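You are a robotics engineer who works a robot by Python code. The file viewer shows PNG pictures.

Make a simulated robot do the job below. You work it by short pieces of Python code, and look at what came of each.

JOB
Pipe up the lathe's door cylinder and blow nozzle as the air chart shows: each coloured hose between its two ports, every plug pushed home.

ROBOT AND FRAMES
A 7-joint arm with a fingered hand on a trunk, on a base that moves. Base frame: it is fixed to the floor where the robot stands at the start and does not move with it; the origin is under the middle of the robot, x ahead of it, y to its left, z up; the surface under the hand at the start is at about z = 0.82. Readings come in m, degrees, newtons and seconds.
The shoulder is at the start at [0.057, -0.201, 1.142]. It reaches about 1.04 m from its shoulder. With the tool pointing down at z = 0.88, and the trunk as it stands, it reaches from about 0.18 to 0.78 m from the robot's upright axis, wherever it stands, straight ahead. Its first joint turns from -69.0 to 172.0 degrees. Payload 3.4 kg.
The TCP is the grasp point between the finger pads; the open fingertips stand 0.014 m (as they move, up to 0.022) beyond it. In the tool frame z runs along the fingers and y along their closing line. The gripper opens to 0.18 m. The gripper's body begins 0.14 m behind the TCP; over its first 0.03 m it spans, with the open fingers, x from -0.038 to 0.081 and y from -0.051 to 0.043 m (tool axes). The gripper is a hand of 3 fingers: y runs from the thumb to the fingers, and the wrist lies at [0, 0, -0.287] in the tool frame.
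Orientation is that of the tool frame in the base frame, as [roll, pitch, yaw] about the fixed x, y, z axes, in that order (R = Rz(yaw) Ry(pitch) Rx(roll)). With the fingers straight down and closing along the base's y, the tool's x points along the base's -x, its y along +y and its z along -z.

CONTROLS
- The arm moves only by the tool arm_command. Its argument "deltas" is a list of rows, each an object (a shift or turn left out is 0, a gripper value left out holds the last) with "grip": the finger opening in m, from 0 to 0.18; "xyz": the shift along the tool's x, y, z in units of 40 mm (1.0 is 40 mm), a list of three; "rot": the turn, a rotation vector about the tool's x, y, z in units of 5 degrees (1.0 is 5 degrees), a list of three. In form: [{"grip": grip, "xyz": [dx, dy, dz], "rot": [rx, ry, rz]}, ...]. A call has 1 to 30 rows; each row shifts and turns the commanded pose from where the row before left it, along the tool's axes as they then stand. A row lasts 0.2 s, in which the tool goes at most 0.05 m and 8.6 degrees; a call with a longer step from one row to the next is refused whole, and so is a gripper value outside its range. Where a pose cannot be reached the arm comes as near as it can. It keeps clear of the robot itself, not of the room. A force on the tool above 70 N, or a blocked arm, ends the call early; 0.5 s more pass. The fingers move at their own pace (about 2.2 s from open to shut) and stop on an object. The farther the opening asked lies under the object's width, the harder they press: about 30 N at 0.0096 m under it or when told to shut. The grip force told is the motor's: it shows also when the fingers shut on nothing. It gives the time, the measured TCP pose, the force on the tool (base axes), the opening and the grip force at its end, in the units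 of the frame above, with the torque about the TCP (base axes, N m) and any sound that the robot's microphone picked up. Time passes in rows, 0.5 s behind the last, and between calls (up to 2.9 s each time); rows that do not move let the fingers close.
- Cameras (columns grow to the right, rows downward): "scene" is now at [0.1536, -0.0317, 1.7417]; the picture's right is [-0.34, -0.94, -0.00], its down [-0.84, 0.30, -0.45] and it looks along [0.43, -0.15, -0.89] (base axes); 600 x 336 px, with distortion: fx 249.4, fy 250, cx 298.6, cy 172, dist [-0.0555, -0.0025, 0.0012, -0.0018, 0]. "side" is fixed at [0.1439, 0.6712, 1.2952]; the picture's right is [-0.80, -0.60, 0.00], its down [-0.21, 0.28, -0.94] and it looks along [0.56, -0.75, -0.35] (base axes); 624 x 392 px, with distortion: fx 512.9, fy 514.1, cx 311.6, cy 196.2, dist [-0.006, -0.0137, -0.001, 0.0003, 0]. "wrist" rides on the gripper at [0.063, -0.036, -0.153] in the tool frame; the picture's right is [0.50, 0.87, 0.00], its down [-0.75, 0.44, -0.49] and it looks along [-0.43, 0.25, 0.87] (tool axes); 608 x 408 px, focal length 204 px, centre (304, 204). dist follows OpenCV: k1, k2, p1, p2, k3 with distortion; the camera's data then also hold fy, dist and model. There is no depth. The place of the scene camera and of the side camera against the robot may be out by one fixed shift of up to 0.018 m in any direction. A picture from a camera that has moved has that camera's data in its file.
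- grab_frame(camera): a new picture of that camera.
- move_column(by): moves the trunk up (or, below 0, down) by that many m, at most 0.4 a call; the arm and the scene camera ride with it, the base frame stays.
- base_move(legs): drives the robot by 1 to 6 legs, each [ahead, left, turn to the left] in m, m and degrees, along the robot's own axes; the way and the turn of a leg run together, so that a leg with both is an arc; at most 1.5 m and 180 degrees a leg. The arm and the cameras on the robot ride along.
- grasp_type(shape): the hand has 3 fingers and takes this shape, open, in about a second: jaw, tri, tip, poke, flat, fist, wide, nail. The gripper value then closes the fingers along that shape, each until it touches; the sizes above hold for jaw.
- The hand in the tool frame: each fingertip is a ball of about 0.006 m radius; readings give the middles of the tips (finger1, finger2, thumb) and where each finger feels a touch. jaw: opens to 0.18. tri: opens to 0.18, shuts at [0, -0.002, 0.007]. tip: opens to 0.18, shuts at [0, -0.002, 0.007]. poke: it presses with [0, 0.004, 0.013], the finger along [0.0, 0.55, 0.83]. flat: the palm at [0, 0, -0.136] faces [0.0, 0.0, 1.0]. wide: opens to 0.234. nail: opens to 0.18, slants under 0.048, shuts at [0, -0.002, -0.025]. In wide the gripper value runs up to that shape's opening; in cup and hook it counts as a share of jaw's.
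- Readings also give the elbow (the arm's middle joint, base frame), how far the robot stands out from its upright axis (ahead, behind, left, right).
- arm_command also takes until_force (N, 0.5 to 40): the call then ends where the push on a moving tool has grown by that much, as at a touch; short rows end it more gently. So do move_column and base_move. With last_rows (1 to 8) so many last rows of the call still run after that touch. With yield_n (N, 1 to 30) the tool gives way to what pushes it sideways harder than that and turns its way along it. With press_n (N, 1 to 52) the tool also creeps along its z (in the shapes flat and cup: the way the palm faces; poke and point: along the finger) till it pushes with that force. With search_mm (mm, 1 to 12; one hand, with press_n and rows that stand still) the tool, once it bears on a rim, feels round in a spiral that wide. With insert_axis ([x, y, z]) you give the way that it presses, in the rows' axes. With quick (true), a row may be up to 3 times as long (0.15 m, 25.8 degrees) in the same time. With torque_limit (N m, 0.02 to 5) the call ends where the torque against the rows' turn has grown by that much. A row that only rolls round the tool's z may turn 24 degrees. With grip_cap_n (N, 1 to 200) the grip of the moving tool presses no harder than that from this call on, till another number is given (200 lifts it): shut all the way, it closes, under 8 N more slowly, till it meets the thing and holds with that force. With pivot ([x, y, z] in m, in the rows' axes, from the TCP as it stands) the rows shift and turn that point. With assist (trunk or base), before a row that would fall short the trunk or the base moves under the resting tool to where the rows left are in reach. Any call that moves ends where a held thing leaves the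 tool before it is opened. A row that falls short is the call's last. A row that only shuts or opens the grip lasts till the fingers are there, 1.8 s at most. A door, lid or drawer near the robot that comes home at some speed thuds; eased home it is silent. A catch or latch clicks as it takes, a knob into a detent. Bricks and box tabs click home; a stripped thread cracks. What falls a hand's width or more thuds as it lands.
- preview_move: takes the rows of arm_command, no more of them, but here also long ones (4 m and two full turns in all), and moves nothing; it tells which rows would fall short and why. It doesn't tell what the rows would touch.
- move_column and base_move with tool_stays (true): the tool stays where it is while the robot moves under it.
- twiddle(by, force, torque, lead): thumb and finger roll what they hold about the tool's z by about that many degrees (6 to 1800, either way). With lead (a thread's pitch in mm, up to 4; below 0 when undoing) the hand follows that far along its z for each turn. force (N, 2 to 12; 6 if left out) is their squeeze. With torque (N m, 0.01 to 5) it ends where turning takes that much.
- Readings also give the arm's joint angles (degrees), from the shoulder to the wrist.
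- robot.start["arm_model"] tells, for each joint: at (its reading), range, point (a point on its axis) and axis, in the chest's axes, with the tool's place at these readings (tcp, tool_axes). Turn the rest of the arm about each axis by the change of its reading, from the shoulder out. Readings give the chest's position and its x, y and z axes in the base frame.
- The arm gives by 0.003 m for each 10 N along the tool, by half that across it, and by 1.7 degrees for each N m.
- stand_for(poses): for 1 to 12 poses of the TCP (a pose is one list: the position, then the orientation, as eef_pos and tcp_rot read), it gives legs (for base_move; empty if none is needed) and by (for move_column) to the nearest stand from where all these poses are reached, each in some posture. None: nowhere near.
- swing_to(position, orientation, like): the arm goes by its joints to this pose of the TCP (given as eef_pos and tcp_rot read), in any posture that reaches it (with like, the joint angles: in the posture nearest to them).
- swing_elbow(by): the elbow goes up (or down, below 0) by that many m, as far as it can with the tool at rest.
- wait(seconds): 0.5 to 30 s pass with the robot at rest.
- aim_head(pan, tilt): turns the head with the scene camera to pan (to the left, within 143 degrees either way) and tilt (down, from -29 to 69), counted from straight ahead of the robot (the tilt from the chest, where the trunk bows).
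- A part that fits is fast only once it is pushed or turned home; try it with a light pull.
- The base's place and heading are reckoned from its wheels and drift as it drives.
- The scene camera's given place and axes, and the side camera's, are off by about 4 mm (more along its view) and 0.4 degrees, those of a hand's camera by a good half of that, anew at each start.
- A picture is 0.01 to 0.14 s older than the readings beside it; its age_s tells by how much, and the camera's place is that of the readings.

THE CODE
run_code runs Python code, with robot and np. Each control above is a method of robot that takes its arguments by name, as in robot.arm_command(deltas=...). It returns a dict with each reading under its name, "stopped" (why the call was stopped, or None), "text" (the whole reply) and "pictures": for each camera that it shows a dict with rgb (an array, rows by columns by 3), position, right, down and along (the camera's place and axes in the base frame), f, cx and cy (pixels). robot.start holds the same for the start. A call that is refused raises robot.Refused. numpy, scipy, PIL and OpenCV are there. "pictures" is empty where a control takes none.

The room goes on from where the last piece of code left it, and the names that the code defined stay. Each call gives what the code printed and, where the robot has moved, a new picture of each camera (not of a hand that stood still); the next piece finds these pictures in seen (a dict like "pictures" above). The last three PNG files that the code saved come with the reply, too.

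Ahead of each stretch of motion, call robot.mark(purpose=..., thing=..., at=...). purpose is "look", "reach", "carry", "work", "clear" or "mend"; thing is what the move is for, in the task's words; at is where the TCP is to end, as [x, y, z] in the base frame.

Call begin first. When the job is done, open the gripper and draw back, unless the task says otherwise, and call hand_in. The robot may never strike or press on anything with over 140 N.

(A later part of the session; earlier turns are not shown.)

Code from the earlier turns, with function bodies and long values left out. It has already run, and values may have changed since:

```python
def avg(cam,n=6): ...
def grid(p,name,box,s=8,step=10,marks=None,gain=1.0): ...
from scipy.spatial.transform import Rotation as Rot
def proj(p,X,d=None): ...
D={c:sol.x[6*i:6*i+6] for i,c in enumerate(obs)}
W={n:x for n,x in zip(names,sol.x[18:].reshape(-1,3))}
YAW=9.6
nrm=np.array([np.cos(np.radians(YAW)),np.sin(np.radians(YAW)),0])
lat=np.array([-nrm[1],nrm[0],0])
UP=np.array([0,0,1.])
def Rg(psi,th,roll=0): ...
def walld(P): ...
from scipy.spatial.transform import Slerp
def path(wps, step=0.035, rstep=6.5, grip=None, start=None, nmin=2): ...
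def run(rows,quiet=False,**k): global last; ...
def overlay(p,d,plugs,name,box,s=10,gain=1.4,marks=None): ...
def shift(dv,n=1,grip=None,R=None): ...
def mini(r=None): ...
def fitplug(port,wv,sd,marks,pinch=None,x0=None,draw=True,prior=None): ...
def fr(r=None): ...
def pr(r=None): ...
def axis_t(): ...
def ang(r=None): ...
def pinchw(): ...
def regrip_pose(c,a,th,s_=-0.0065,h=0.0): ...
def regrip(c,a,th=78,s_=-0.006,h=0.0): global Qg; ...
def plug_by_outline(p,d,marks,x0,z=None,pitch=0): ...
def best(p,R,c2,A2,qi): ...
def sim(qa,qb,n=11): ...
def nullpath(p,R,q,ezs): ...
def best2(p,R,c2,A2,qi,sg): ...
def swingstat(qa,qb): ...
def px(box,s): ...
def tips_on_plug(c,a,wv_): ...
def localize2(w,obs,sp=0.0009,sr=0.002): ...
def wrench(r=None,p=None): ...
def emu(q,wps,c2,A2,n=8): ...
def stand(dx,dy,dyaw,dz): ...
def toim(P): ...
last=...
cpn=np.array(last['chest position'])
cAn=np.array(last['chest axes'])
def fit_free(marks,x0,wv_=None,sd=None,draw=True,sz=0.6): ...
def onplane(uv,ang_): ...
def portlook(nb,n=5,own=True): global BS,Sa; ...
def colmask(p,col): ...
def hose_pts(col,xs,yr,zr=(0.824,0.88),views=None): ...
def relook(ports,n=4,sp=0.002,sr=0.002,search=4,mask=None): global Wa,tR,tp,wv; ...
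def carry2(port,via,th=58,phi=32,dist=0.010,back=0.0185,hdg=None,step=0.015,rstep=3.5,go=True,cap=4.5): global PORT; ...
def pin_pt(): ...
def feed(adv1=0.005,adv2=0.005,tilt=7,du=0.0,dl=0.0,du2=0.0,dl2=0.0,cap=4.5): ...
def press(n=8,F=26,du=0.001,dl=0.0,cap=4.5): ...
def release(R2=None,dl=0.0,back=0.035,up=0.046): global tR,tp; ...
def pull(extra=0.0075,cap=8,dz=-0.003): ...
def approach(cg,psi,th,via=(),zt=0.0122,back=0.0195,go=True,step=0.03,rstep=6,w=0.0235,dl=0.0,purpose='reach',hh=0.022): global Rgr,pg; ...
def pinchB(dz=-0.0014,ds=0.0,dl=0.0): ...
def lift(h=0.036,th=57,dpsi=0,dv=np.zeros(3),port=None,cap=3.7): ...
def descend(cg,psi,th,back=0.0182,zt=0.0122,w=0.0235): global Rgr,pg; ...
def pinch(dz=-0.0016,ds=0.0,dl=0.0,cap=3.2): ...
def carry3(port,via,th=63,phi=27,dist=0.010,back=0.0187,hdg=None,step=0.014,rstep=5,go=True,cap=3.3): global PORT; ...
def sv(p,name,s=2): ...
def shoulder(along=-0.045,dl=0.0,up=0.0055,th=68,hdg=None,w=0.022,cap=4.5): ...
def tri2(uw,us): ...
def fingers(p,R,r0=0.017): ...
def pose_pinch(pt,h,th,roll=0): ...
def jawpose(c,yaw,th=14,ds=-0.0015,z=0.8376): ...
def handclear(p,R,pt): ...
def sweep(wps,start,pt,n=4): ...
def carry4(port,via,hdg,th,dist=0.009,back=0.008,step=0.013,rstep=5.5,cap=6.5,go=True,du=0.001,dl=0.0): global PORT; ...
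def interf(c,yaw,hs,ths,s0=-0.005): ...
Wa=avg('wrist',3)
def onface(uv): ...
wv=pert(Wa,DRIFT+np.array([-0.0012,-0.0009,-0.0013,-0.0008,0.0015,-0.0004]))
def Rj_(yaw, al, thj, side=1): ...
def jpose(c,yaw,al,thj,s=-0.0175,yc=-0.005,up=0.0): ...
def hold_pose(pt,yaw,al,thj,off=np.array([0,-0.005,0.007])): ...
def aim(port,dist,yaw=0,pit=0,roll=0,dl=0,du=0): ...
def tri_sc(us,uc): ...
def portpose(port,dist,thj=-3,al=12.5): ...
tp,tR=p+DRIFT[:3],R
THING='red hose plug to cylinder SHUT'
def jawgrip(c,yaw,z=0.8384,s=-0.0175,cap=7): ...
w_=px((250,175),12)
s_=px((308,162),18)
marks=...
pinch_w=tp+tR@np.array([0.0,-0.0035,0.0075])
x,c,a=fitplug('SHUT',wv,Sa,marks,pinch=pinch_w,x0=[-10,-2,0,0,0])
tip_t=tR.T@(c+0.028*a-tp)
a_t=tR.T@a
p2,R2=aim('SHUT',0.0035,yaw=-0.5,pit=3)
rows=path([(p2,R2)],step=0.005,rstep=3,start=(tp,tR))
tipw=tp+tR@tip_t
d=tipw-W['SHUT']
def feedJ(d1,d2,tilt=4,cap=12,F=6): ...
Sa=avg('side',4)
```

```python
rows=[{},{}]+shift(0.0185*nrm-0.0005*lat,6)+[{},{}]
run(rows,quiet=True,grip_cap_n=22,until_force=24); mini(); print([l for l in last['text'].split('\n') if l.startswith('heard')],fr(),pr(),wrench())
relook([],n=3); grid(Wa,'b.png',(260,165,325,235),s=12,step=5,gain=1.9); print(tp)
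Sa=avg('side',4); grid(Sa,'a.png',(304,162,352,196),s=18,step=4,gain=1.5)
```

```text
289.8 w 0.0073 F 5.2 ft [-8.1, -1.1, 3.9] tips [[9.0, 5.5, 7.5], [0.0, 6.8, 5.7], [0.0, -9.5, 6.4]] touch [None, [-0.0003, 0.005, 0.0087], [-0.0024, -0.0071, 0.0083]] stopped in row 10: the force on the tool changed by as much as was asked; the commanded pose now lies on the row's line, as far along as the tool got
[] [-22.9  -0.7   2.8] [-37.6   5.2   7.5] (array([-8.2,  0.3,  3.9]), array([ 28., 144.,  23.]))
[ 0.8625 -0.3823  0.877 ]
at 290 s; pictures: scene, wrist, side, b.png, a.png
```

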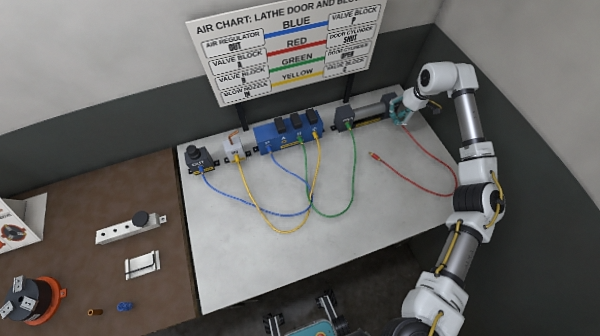

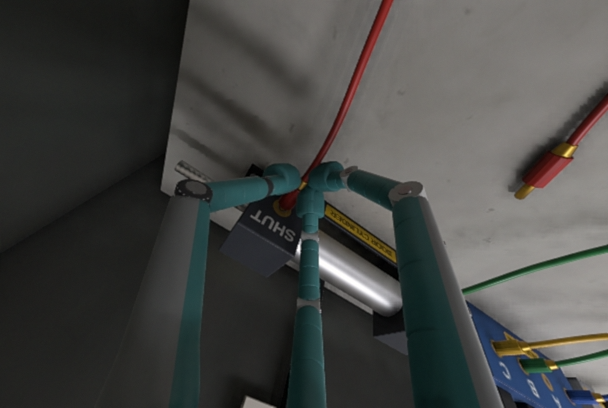

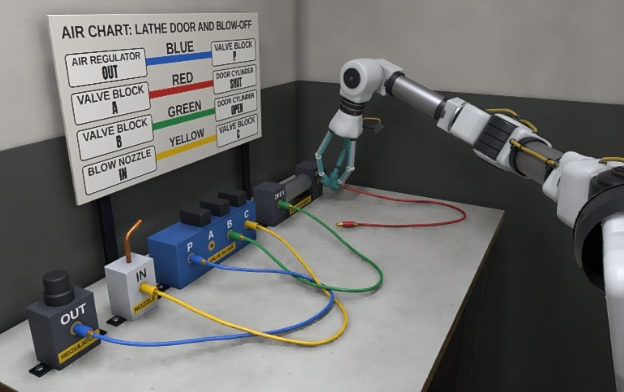

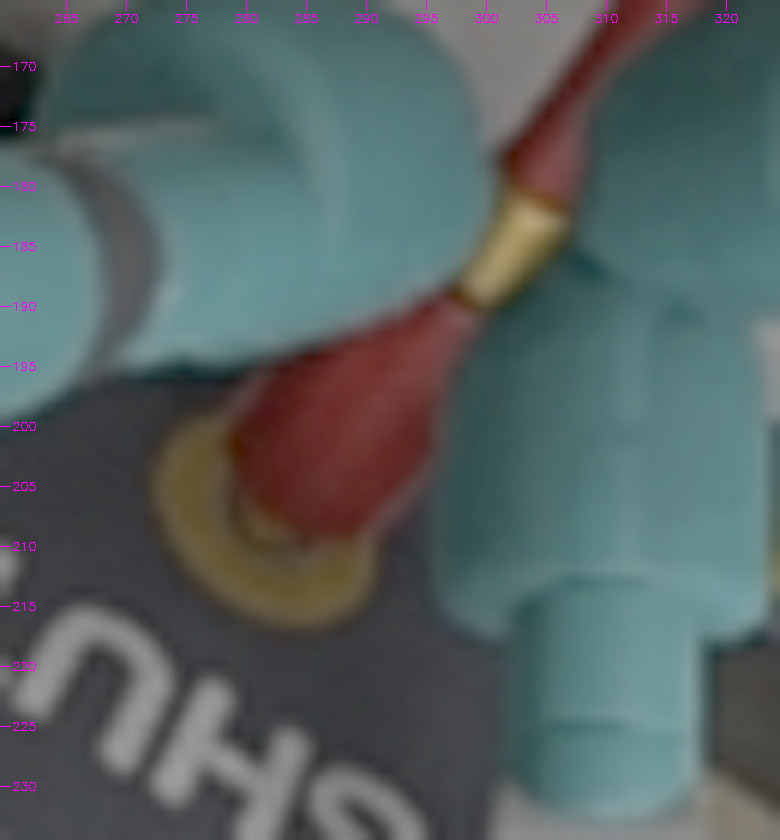

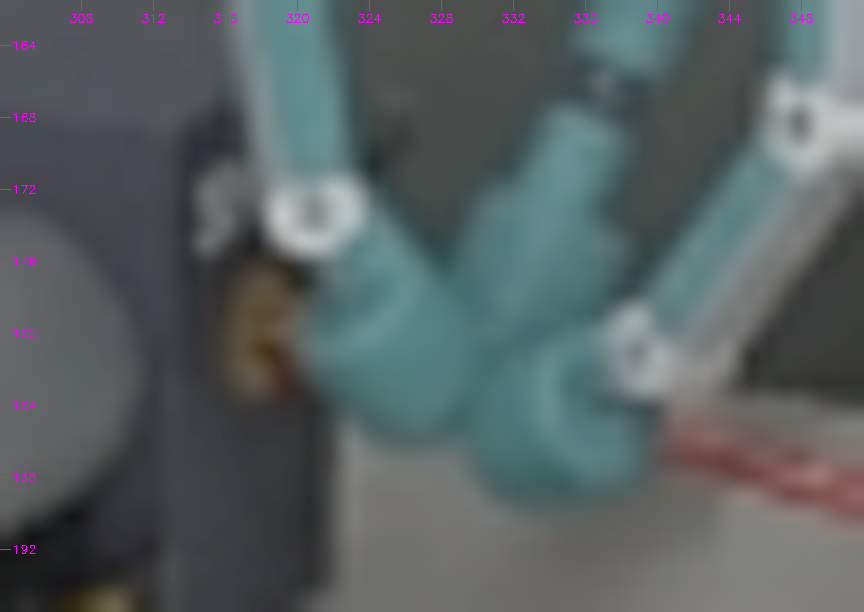

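```python
run(shift(0.0018*UP,1)+[{}]+shift(0.0006*UP,1)+[{}]*5,quiet=True,press_n=29,insert_axis=axis_t(),grip_cap_n=22); mini(); print([l for l in last['text'].split('\n') if l.startswith('heard')],fr(),pr(),wrench())
relook([],n=3); grid(Wa,'b.png',(260,165,325,235),s=12,step=5,gain=1.9); print(tp)
Sa=avg('side',4); grid(Sa,'a.png',(304,162,352,196),s=18,step=4,gain=1.5)
```

```text
291.7 w 0.0073 F 4.7 ft [-28.3, -3.7, 2.5] tips [[11.1, 5.4, 6.8], [2.1, 8.4, 5.1], [-0.1, -8.9, 6.3]] touch [None, [0.0017, 0.0069, 0.0093], [-0.002, -0.0072, 0.0082]] None
[] [-24.5   1.3   2. ] [-33.9   1.6   9.4] (array([-28.5,   1. ,   2.5]), array([  14.,   56., -148.]))
[ 0.8654 -0.3832  0.8798]
at 292 s; pictures: scene, wrist, side, b.png, a.png
```

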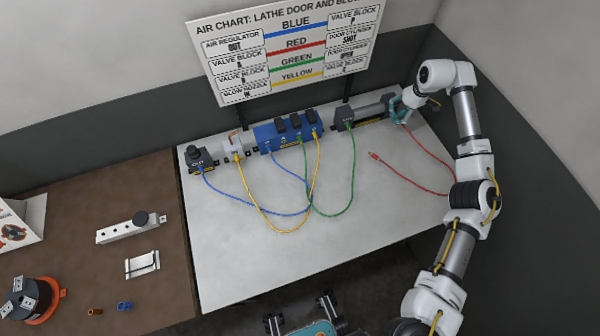

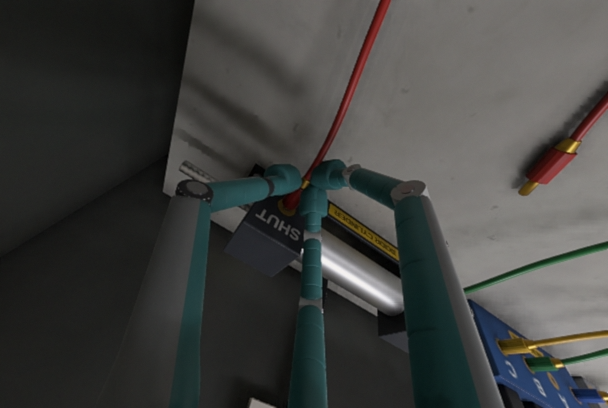

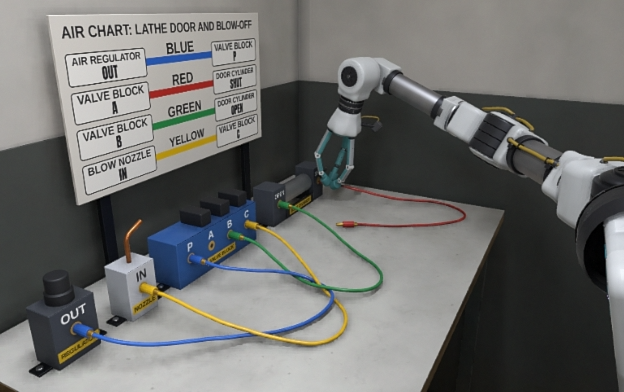

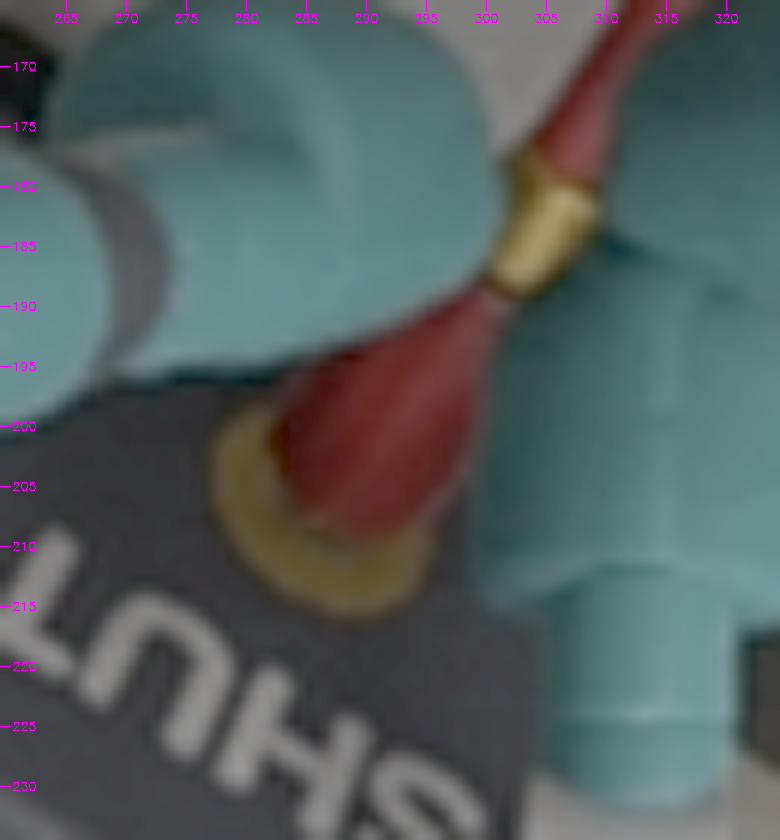

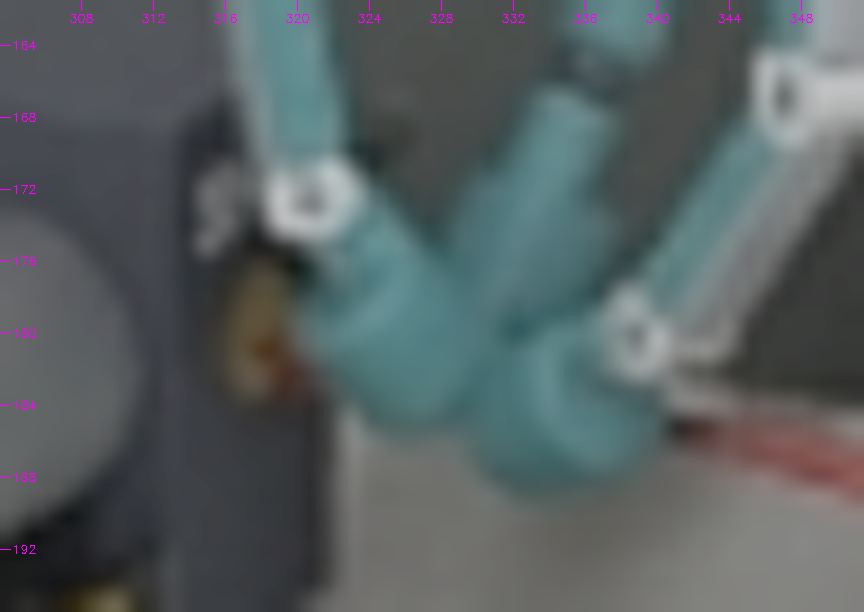

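```python
relook(['SHUT'],n=3)
w_=px((260,165),12)
print('ring px',proj(wv,W['SHUT'],D['wrist']))
marks=[('w','body',w_(270,442),0.4),('w','body',w_(288,385),0.5),('w','body',w_(450,495),0.4),('w','body',w_(370,543),0.4),('w','body',w_(305,510),0.4),('w','fer',w_(600,215),0.7),('w','fer',w_(515,298),0.5),('w','fer',w_(508,165),0.7)]
x,c,a=fitplug('SHUT',wv,Sa,marks,pinch=W['SHUT']+0.004*nrm,x0=[9,0,0,0,0])
P_,e=tri2((313,225),(320.7,172.7)); d=P_-W['SHUT']; print('front DIP',(np.array([d@nrm,d@lat,d[2]])*1000).round(1),e)
d=tp-W['SHUT']; print('TCP',(np.array([d@nrm,d@lat,d[2]])*1000).round(1),last['torque'],wrench(p=tp)); T_=tips_on_plug(c,a,wv)
print(last['text'])
```

```text
SHUT unusable; ring px [[284.0202 204.9437]]
tip along,left,up [mm], yaw,pitch [10.7  2.8  0.7  2.3  2.6] +- [1.1 0.4 0.7 1.  2.4] res [ 0.2  0.2 -1.1  0.4  1.2  0.8 -0.1 -1.7 -0.3 -0.8  0.7 -3.1 -0.4]
pinch along plug 21.2
front DIP [-21.5  24.1  27.6] 0.005646374617869441
TCP [-35.1   1.8   9.9] [-0.02, 0.24, -0.16] (array([-28.5,   1. ,   2.5]), array([  14.,   47., -144.]))
tips on plug (s,left,up) [[-26.8, 4.9, 1.6], [-18.5, 8.6, 4.9], [-15.5, -8.6, 6.1]]
clock: 291.7
eef_pos: [0.8667, -0.3832, 0.8794]
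tcp_rot: [-173.5, 15.5, -164.9]
ft_force: [-28.3, -3.7, 2.5]
mean force: [-24.43, -2.73, 1.99]
torque: [-0.02, 0.24, -0.16]
width: 0.0073
finger_force: 4.7
shape: jaw
fingertips: [[0.0111, 0.0054, 0.0068], [0.0021, 0.0084, 0.0051], [-0.0001, -0.0089, 0.0063]]
touch: [-, [0.0017, 0.0069, 0.0093], [-0.002, -0.0072, 0.0082]]
joint angles: [103.0, 59.5, -60.4, 48.8, -111.1, 92.7, 71.0]
elbow: [0.4421, -0.3727, 1.05]
joints allow a turn about the tool's z of: [100.0, -240.0]
trunk travel left (down, up): [-0.155, 0.388]
robot x, y, heading: [0.0358, 0.081, 10.1]
stands out: [0.769, 0.274, 0.268, 0.687]
chest position: [0.1173, 0.0866, 1.0487]
chest axes: [[0.9493, 0.17, -0.2645], [-0.1748, 0.9846, 0.0055], [0.2614, 0.041, 0.9644]]
head pan, tilt: [-19.9, 62.7]
at 292 s; pictures: a.png, b.png
```

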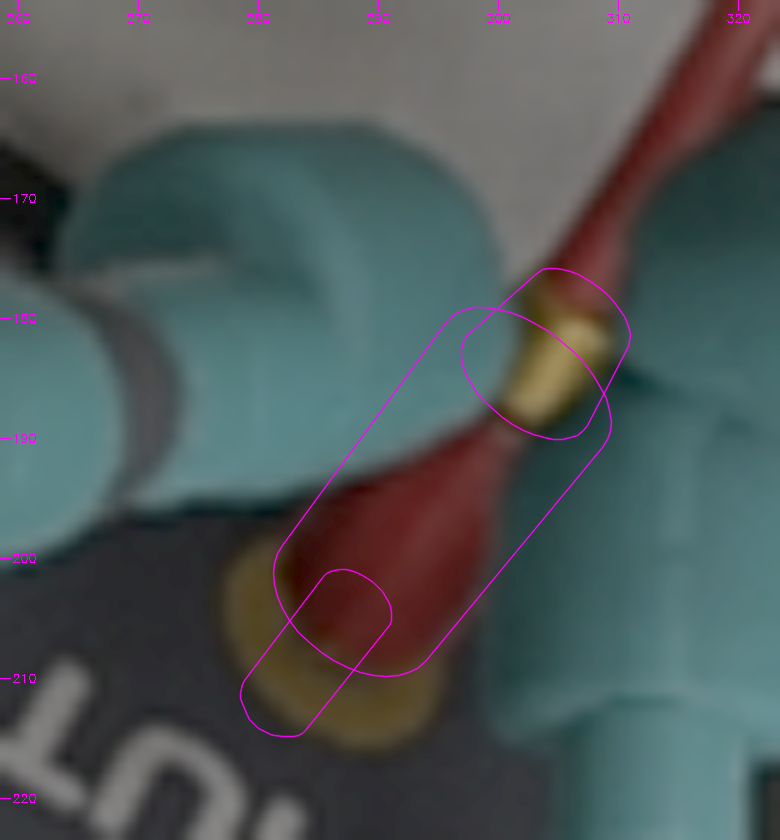

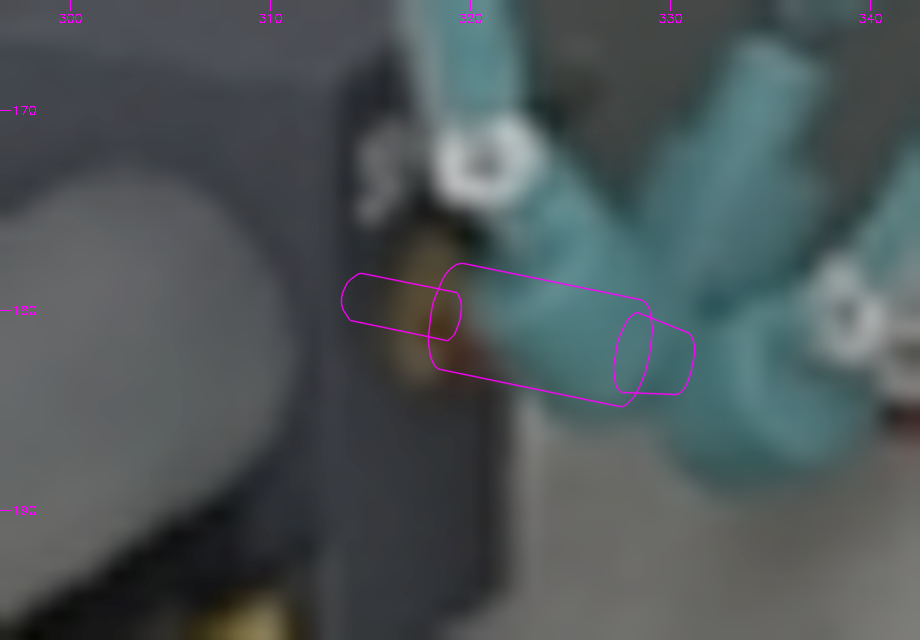

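```python
run(shift(0.004*lat,4)+[{}]*4,quiet=True,press_n=29,insert_axis=axis_t(),grip_cap_n=22); mini(); print([l for l in last['text'].split('\n') if l.startswith('heard')],fr(),pr(),wrench())
relook([],n=3); grid(Wa,'b.png',(260,165,325,235),s=12,step=5,gain=1.9); print(tp)
Sa=avg('side',4); grid(Sa,'a.png',(304,162,352,196),s=18,step=4,gain=1.5)
```

```text
293.8 w 0.0091 F 5.5 ft [-19.6, -2.6, 8.8] tips [[14.9, 7.1, 8.0], [4.6, 6.5, 3.7], [-0.1, -10.7, 7.1]] touch [[0.0136, 0.0044, 0.0096], [0.0053, 0.0038, 0.0107], [0.0002, -0.0081, 0.0092]] None
[] [-17.9  -0.9   7.7] [-19.2   5.7  14.4] (array([-19.8,   0.7,   8.8]), array([  4., -29.,  99.]))
[ 0.8788 -0.3756  0.8835]
at 294 s; pictures: scene, wrist, side, b.png, a.png
```

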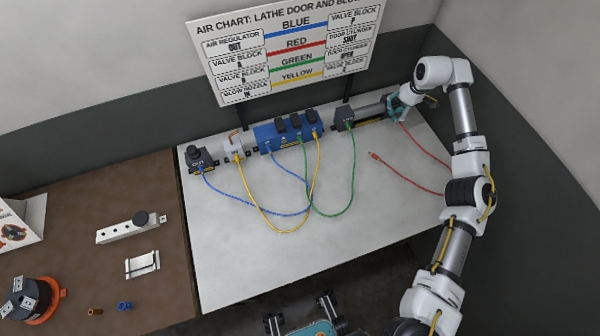

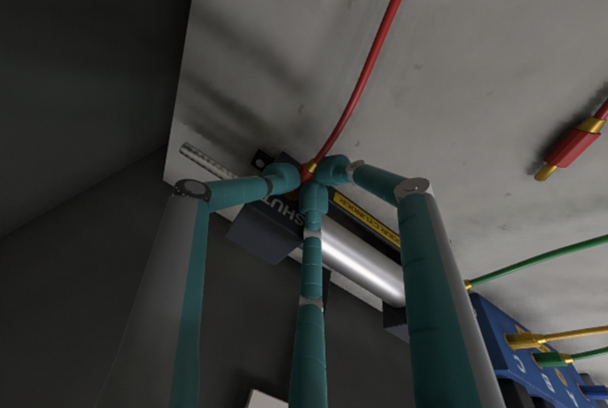

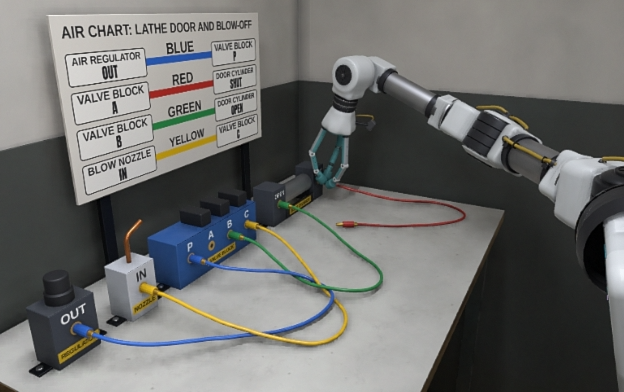

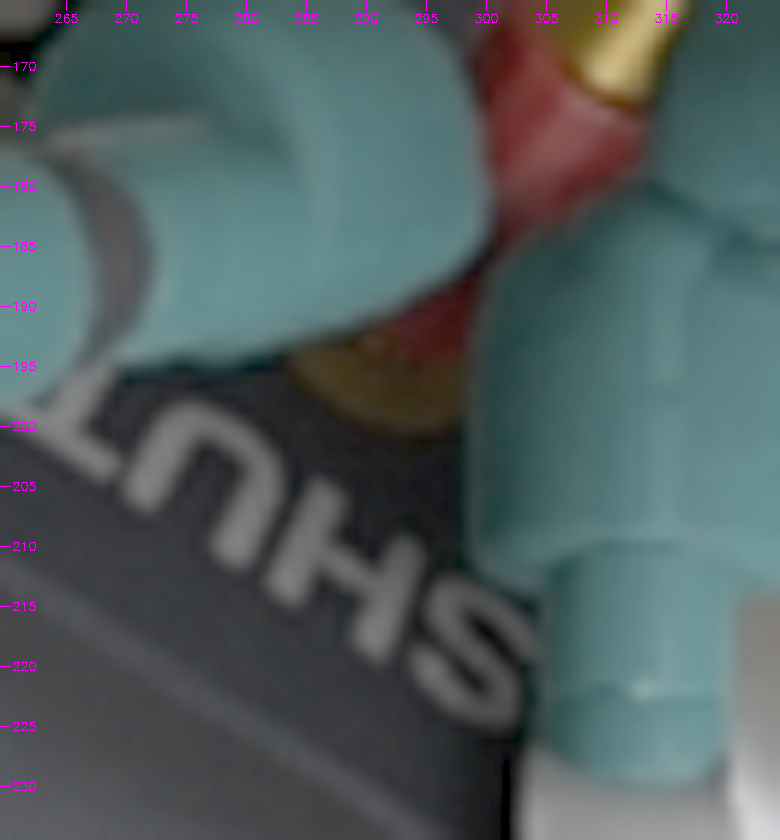

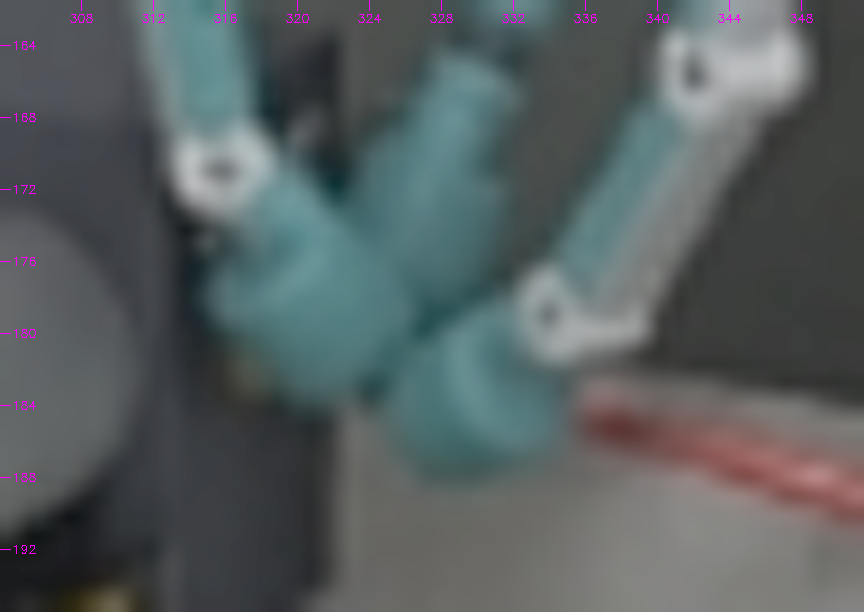

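```python
robot.mark(purpose='mend',thing=THING,at=[float(v) for v in W['SHUT']-0.041*nrm+0.0055*UP])
rows=shift(-0.007*nrm+0.003*UP,1,grip=0.018)+shift(-0.010*nrm+0.005*UP,1)+shift(-0.012*nrm+0.006*UP,1)+shift(-0.010*nrm+0.004*UP,1)
run(rows,quiet=True,grip_cap_n=4); mini(); print(fr(),pr())
relook(['SHUT'],n=3); grid(Wa,'b.png',(265,165,335,235),s=12,step=5,gain=1.9); print(tp)
Sa=avg('side',4); grid(Sa,'a.png',(304,162,352,196),s=18,step=4,gain=1.5)
for th in (68,72):
    Rp=Rg(YAW,th); pp=W['SHUT']-0.041*nrm+0.0055*UP
    wps=[(W['SHUT']-0.06*nrm+0.04*UP,Slerp([0,1],Rot.from_matrix([tR,Rp]))(0.5).as_matrix()),(pp+0.03*UP-0.006*nrm,Rp),(pp,Rp),(pp+0.02*nrm,Rp)]
    o=emu(np.array(last['joint angles']),wps,cpn,cAn,n=4)
    for k in o[1::2]: print(th,k[0].round(),np.round(k[1],4),k[2][3].round(2),round(walld(k[2][3]),3))
```

```text
295.2 w 0.0183 F 0.0 ft [0.3, 0.6, -0.2] tips [[13.6, 8.2, 7.2], [-11.8, 8.5, 7.1], [-0.2, -15.2, 6.5]] touch None None
[ 0.4  0.5 -0.2] [-50.9   8.3  26.4]
SHUT [1.5 1.7] 2.7; pert [-0.0004 -0.0014 -0.0008 -0.001   0.0007 -0.0008] res [-0.1 -0.3]
[ 0.8495 -0.3813  0.8956]
68 [  97.   74.  -60.   75. -109.   81.   64.] 0.0001 [ 0.37 -0.43  1.04] 0.181
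68 [  92.   84.  -62.   86. -108.   62.   50.] 0.0001 [ 0.31 -0.46  1.04] 0.162
68 [  87.   91.  -67.   91. -103.   38.   31.] 0.0002 [ 0.26 -0.48  1.05] 0.156
68 [ 89.  95. -83.  88. -64.  13. -26.] 0.0019 [ 0.24 -0.48  1.05] 0.155
68 [ 88.  94. -86.  88. -59.  11. -31.] 0.0002 [ 0.24 -0.48  1.04] 0.155
68 [ 89.  93. -89.  88. -53.   8. -38.] 0.0003 [ 0.25 -0.48  1.04] 0.155
68 [ 89.  92. -89.  86. -54.   8. -36.] 0.0001 [ 0.26 -0.48  1.04] 0.156
68 [ 89.  90. -89.  84. -55.   9. -35.] 0.0 [ 0.27 -0.48  1.04] 0.157
72 [  97.   74.  -60.   76. -110.   80.   65.] 0.0001 [ 0.36 -0.44  1.04] 0.179
72 [  91.   85.  -63.   88. -110.   60.   53.] 0.0001 [ 0.3  -0.47  1.04] 0.161
72 [  86.   93.  -68.   92. -106.   34.   34.] 0.0002 [ 0.25 -0.48  1.05] 0.156
72 [ 111.   95. -109.   90.  -51.    7.  -41.] 0.0051 [ 0.23 -0.48  1.03] 0.155
72 [ 120.   95. -121.   91.  -41.    4.  -51.] 0.0009 [ 0.24 -0.48  1.03] 0.156
72 [ 138.   95. -140.   91.  -33.    2.  -61.] 0.001 [ 0.24 -0.48  1.02] 0.156
72 [ 144.   94. -147.   93.  -18.   -1.  -76.] 0.3758 [ 0.25 -0.48  1.02] 0.156
72 [ 143.   92. -147.   91.  -18.   -1.  -74.] 4.2299 [ 0.26 -0.48  1.02] 0.156
at 295 s; pictures: scene, wrist, side, b.png, a.png
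```

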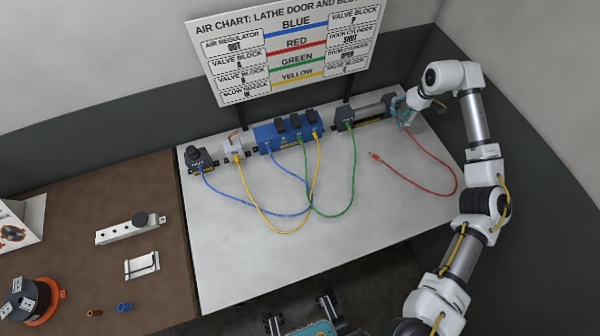

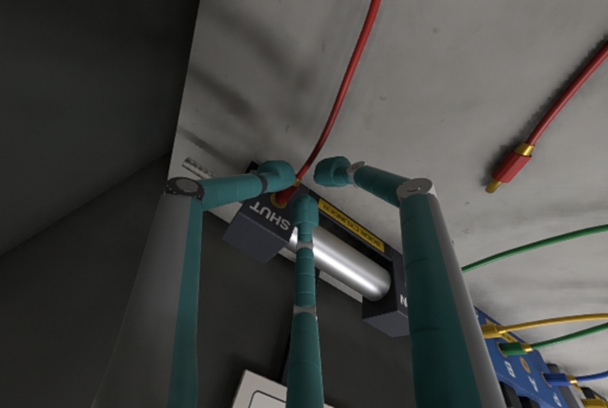

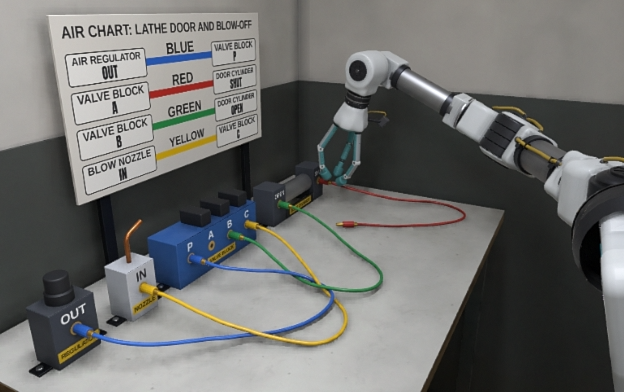

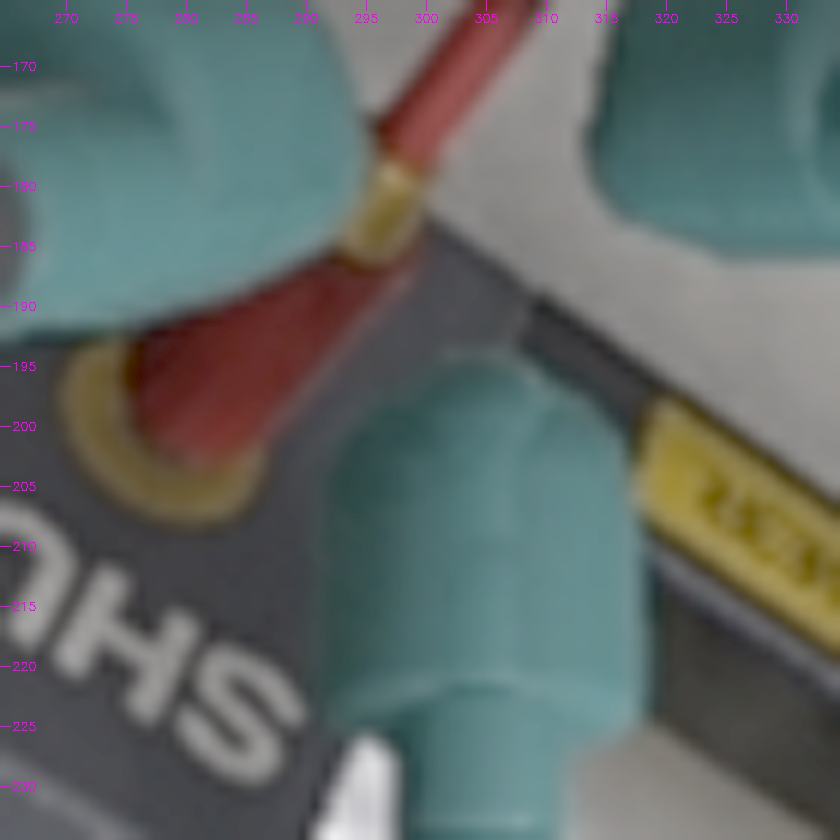

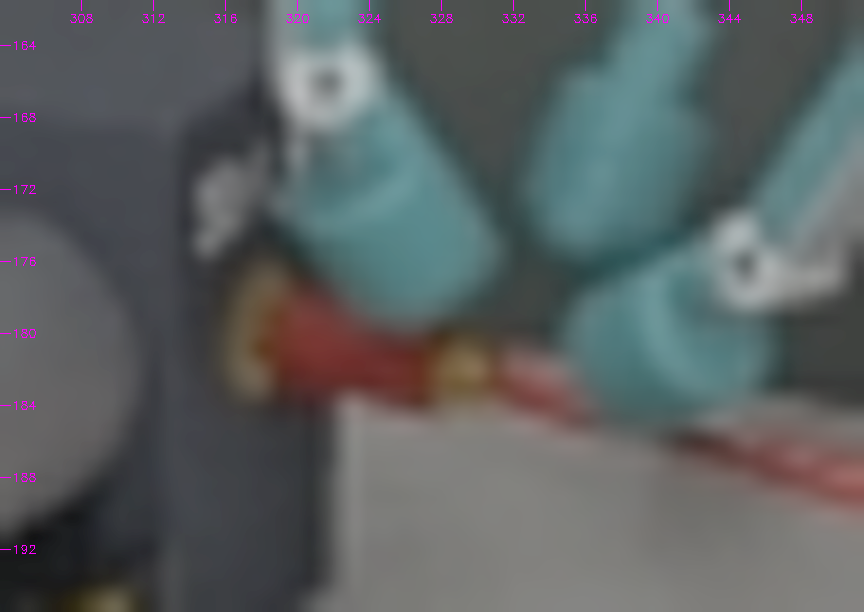

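```python
w_=px((265,165),12); s_=px((304,162),18)
marks=[('w','body',w_(130,400),0.4),('w','body',w_(205,465),0.4),('w','body',w_(275,430),0.4),('w','body',w_(400,292),0.4),('w','fer',w_(422,210),0.6),('w','fer',w_(372,266),0.5),('w','pt',w_(400,150),-20,1.5),
('s','pt',s_(462,370),-16.5,0.5),('s','body',s_(400,407),0.5),('s','body',s_(300,385),0.5)]
x,c,a=fitplug('SHUT',wv,Sa,marks,pinch=W['SHUT']+0.004*nrm,x0=[10,0,0,0,0])
for h,th in ((YAW-3,65),(YAW-5,66),(YAW,64)):
    Rp=Rg(h,th); pp=W['SHUT']-0.041*nrm+0.0055*UP
    wps=[(W['SHUT']-0.06*nrm+0.04*UP,Slerp([0,1],Rot.from_matrix([tR,Rp]))(0.5).as_matrix()),(pp+0.03*UP-0.006*nrm,Rp),(pp,Rp),(pp+0.02*nrm,Rp)]
    o=emu(np.array(last['joint angles']),wps,cpn,cAn,n=4)
    for k in o[7::4]: print(h,th,k[0].round(),np.round(k[1],4),k[2][3].round(2),round(walld(k[2][3]),3))
```

```text
tip along,left,up [mm], yaw,pitch [10.5  0.3  0.3 -0.1  1.4] +- [0.6 0.5 0.7 0.9 1.5] res [-0.   0.1 -0.5  0.5 -0.2  0.2 -0.5 -0.1 -0.3  0.4  0.6  0.2 -0.2 -0.4  0.1 -0.3 -0.2]
pinch along plug 21.5
6.50839875435935 65 [ 84.  94. -74.  88. -84.  20.  -5.] 0.0007 [ 0.25 -0.48  1.05] 0.155
6.50839875435935 65 [ 82.  92. -76.  87. -83.  16.  -6.] 0.0 [ 0.25 -0.48  1.05] 0.156
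6.50839875435935 65 [ 83.  89. -75.  84. -83.  17.  -7.] 0.0 [ 0.27 -0.47  1.04] 0.157
4.50839875435935 66 [ 84.  94. -73.  90. -93.  20.   5.] 0.0006 [ 0.24 -0.48  1.05] 0.155
4.50839875435935 66 [ 82.  93. -75.  89. -94.  16.   6.] 0.0 [ 0.25 -0.48  1.05] 0.156
4.50839875435935 66 [ 83.  90. -74.  85. -94.  17.   5.] 0.0 [ 0.27 -0.47  1.04] 0.157
9.50839875435935 64 [ 85.  94. -75.  86. -72.  21. -18.] 0.0009 [ 0.25 -0.48  1.05] 0.155
9.50839875435935 64 [ 83.  92. -78.  85. -68.  16. -23.] 0.0001 [ 0.25 -0.48  1.04] 0.156
9.50839875435935 64 [ 83.  89. -78.  82. -69.  18. -22.] 0.0 [ 0.27 -0.47  1.04] 0.157
at 295 s; pictures: a.png, b.png
```

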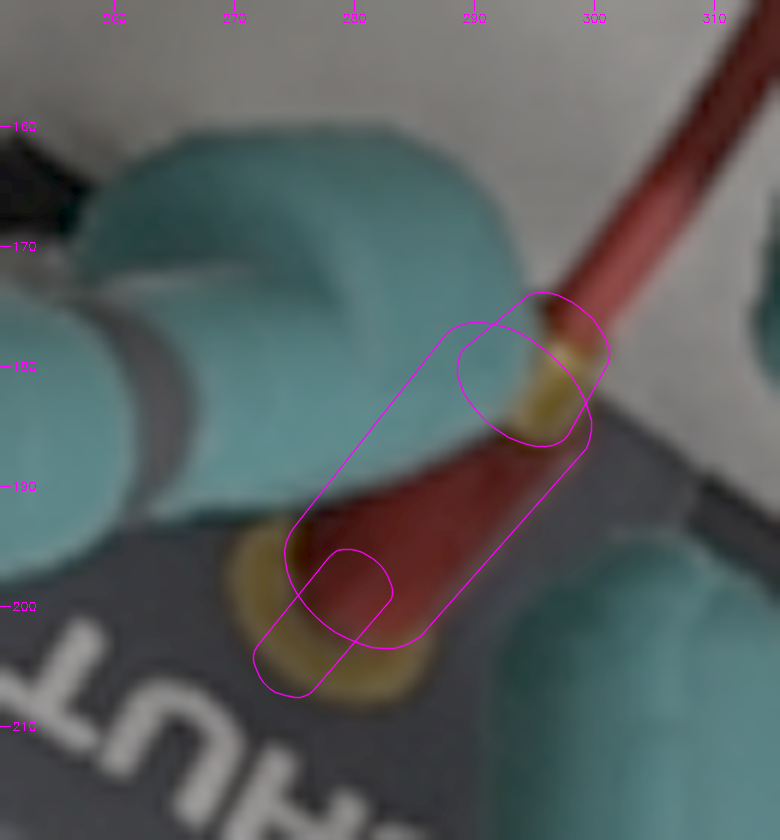

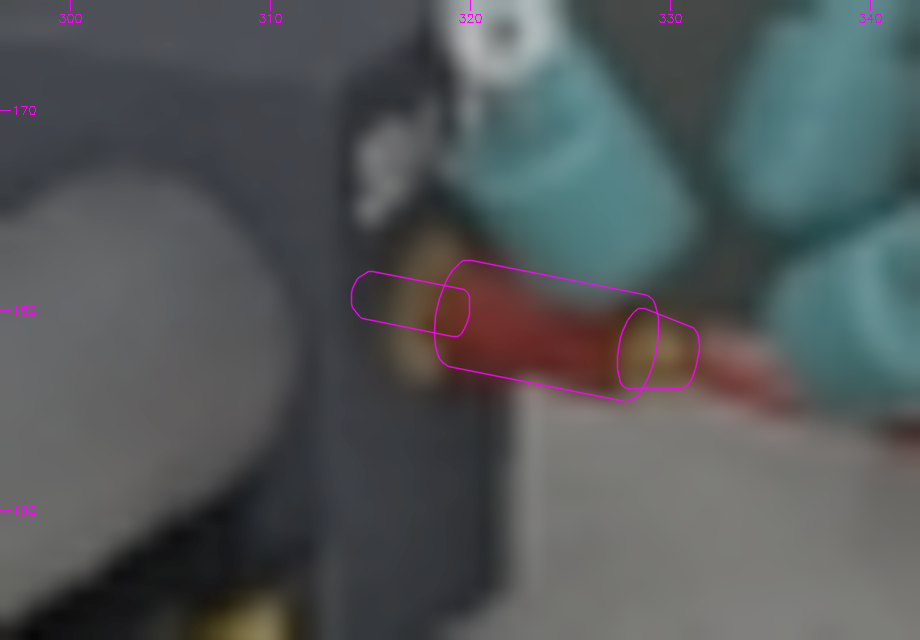

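```python
Rp=Rg(YAW-3,66); pp=W['SHUT']-0.040*nrm+0.0058*UP
sl=Slerp([0,1],Rot.from_matrix([tR,Rp]))
wps=[(W['SHUT']-0.058*nrm+0.036*UP+0.003*lat,sl(0.3).as_matrix()),(W['SHUT']-0.056*nrm+0.036*UP,sl(0.75).as_matrix()),(pp+0.019*UP-0.006*nrm,Rp)]
rows=path(wps,step=0.014,rstep=7.8,start=(tp,tR)); rows[-4]['grip']=0.026
t=robot.preview_move(deltas=rows)['text']; print(len(rows),t); assert t.startswith('every')
run(rows,quiet=True,grip_cap_n=4); mini(); print(last['joint angles'],last['elbow'],walld(np.array(last['elbow'])))
relook(['SHUT'],n=3); d=tp-W['SHUT']; print((np.array([d@nrm,d@lat,d[2]])*1000).round(1))
cS=W['SHUT']+(0.0105-0.028)*nrm
overlay(wv,D['wrist'],[(cS,nrm)],'b.png',(280,140,360,215),s=11,gain=1.9)
Sa=avg('side',4); grid(Sa,'a.png',(304,155,372,200),s=14,step=4,gain=1.5)
```

```text
13 every row is in reach
fingertips at the last pose, as now bent (base frame): [[0.859, -0.398, 0.885], [0.856, -0.373, 0.885], [0.866, -0.384, 0.906]]
298.7 w 0.0264 F 0.0 ft [0.0, -0.2, -0.1] tips [[17.3, 10.2, 7.2], [-16.6, 10.1, 7.3], [-0.5, -18.9, 6.8]] touch None None
[78.8, 94.7, -70.3, 90.1, -85.4, 16.9, -2.9] [0.242, -0.4803, 1.054] 0.15571930621900212
SHUT [2.2 1.5] 4.2; pert [ 0.0002 -0.0018 -0.0011 -0.0013  0.0007 -0.0012] res [ 0.4 -0.2]
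[-47.1  -2.8  24.9]
at 299 s; pictures: scene, wrist, side, b.png, a.png
```

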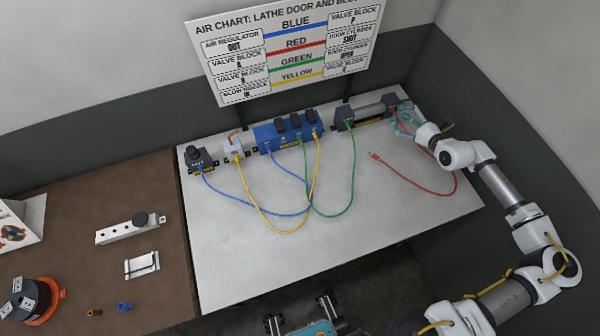

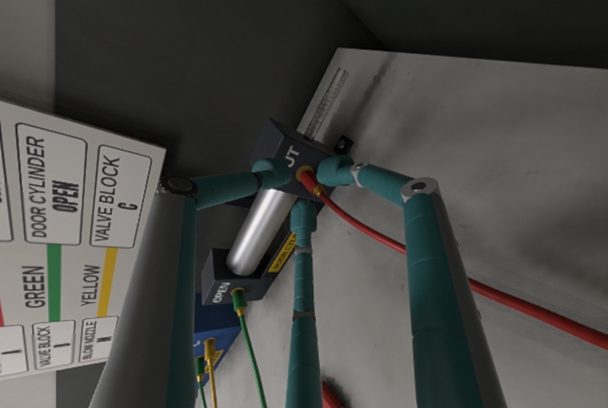

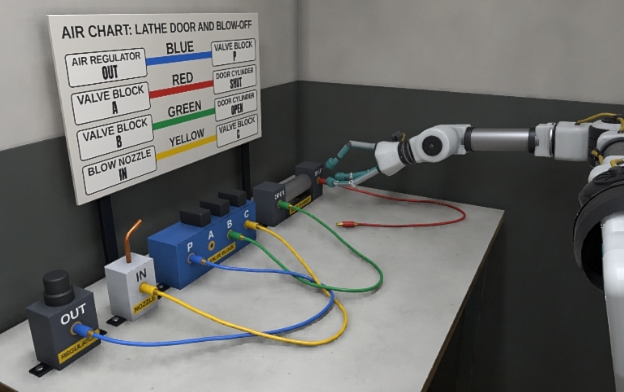

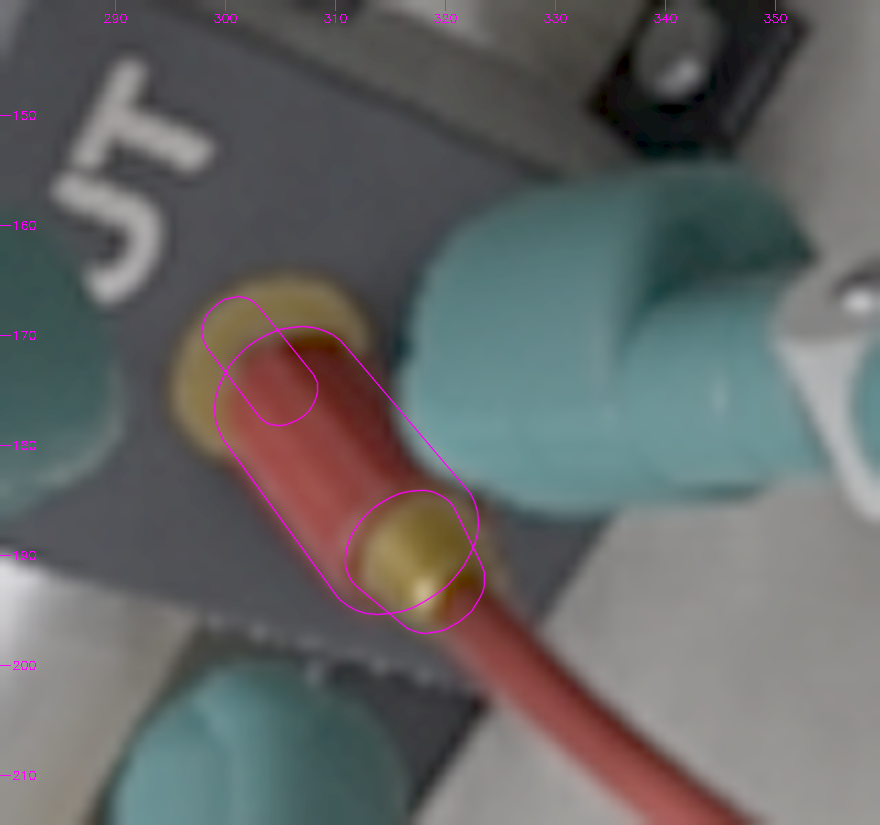

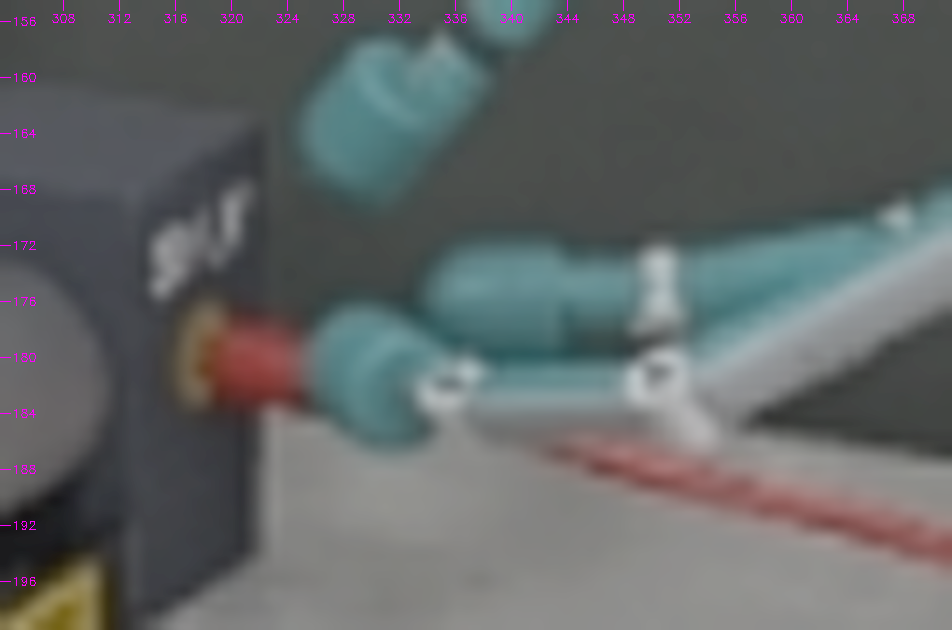

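```python
rows=path([(pp+0.006*UP-0.001*nrm,Rp),(pp,Rp)],step=0.009,start=(tp,tR))+[{'grip':0.013},{'grip':0.0},{}]
t=robot.preview_move(deltas=rows)['text']; assert t.startswith('every')
run(rows,quiet=True,grip_cap_n=4.5); mini(); T_=np.array(last['fingertips']); print('sep',round((T_[0,0]-T_[1,0])*1000,1),fr(),pr(),last['joint angles'])
relook(['SHUT'],n=3); d=tp-W['SHUT']; print((np.array([d@nrm,d@lat,d[2]])*1000).round(1))
overlay(wv,D['wrist'],[(cS,nrm)],'b.png',(270,140,330,205),s=12,gain=1.9); tips_on_plug(cS,nrm,wv)
Sa=avg('side',4); grid(Sa,'a.png',(304,160,352,196),s=18,step=4,gain=1.5)
```

```text
302.3 w 0.011 F 4.2 ft [-1.0, -2.2, 0.1] tips [[9.2, 2.8, 6.5], [-9.2, 3.9, 6.7], [-0.3, -9.1, 5.5]] touch [[0.0056, 0.0046, 0.0072], [-0.0045, 0.0037, 0.0072], [-0.0006, -0.0052, 0.0084]] None
sep 18.4 [-1.1 -0.6 -0. ] [-40.6   4.4   6. ] [77.7, 93.2, -70.6, 89.5, -89.0, 15.5, 0.0]
SHUT unusable; [-39.5   2.9   7.7]
tips on plug (s,left,up) [[-17.7, -6.6, 2.6], [-17.0, 11.8, 1.4], [-13.3, 2.8, 13.8]]
at 302 s; pictures: scene, wrist, side, b.png, a.png
```

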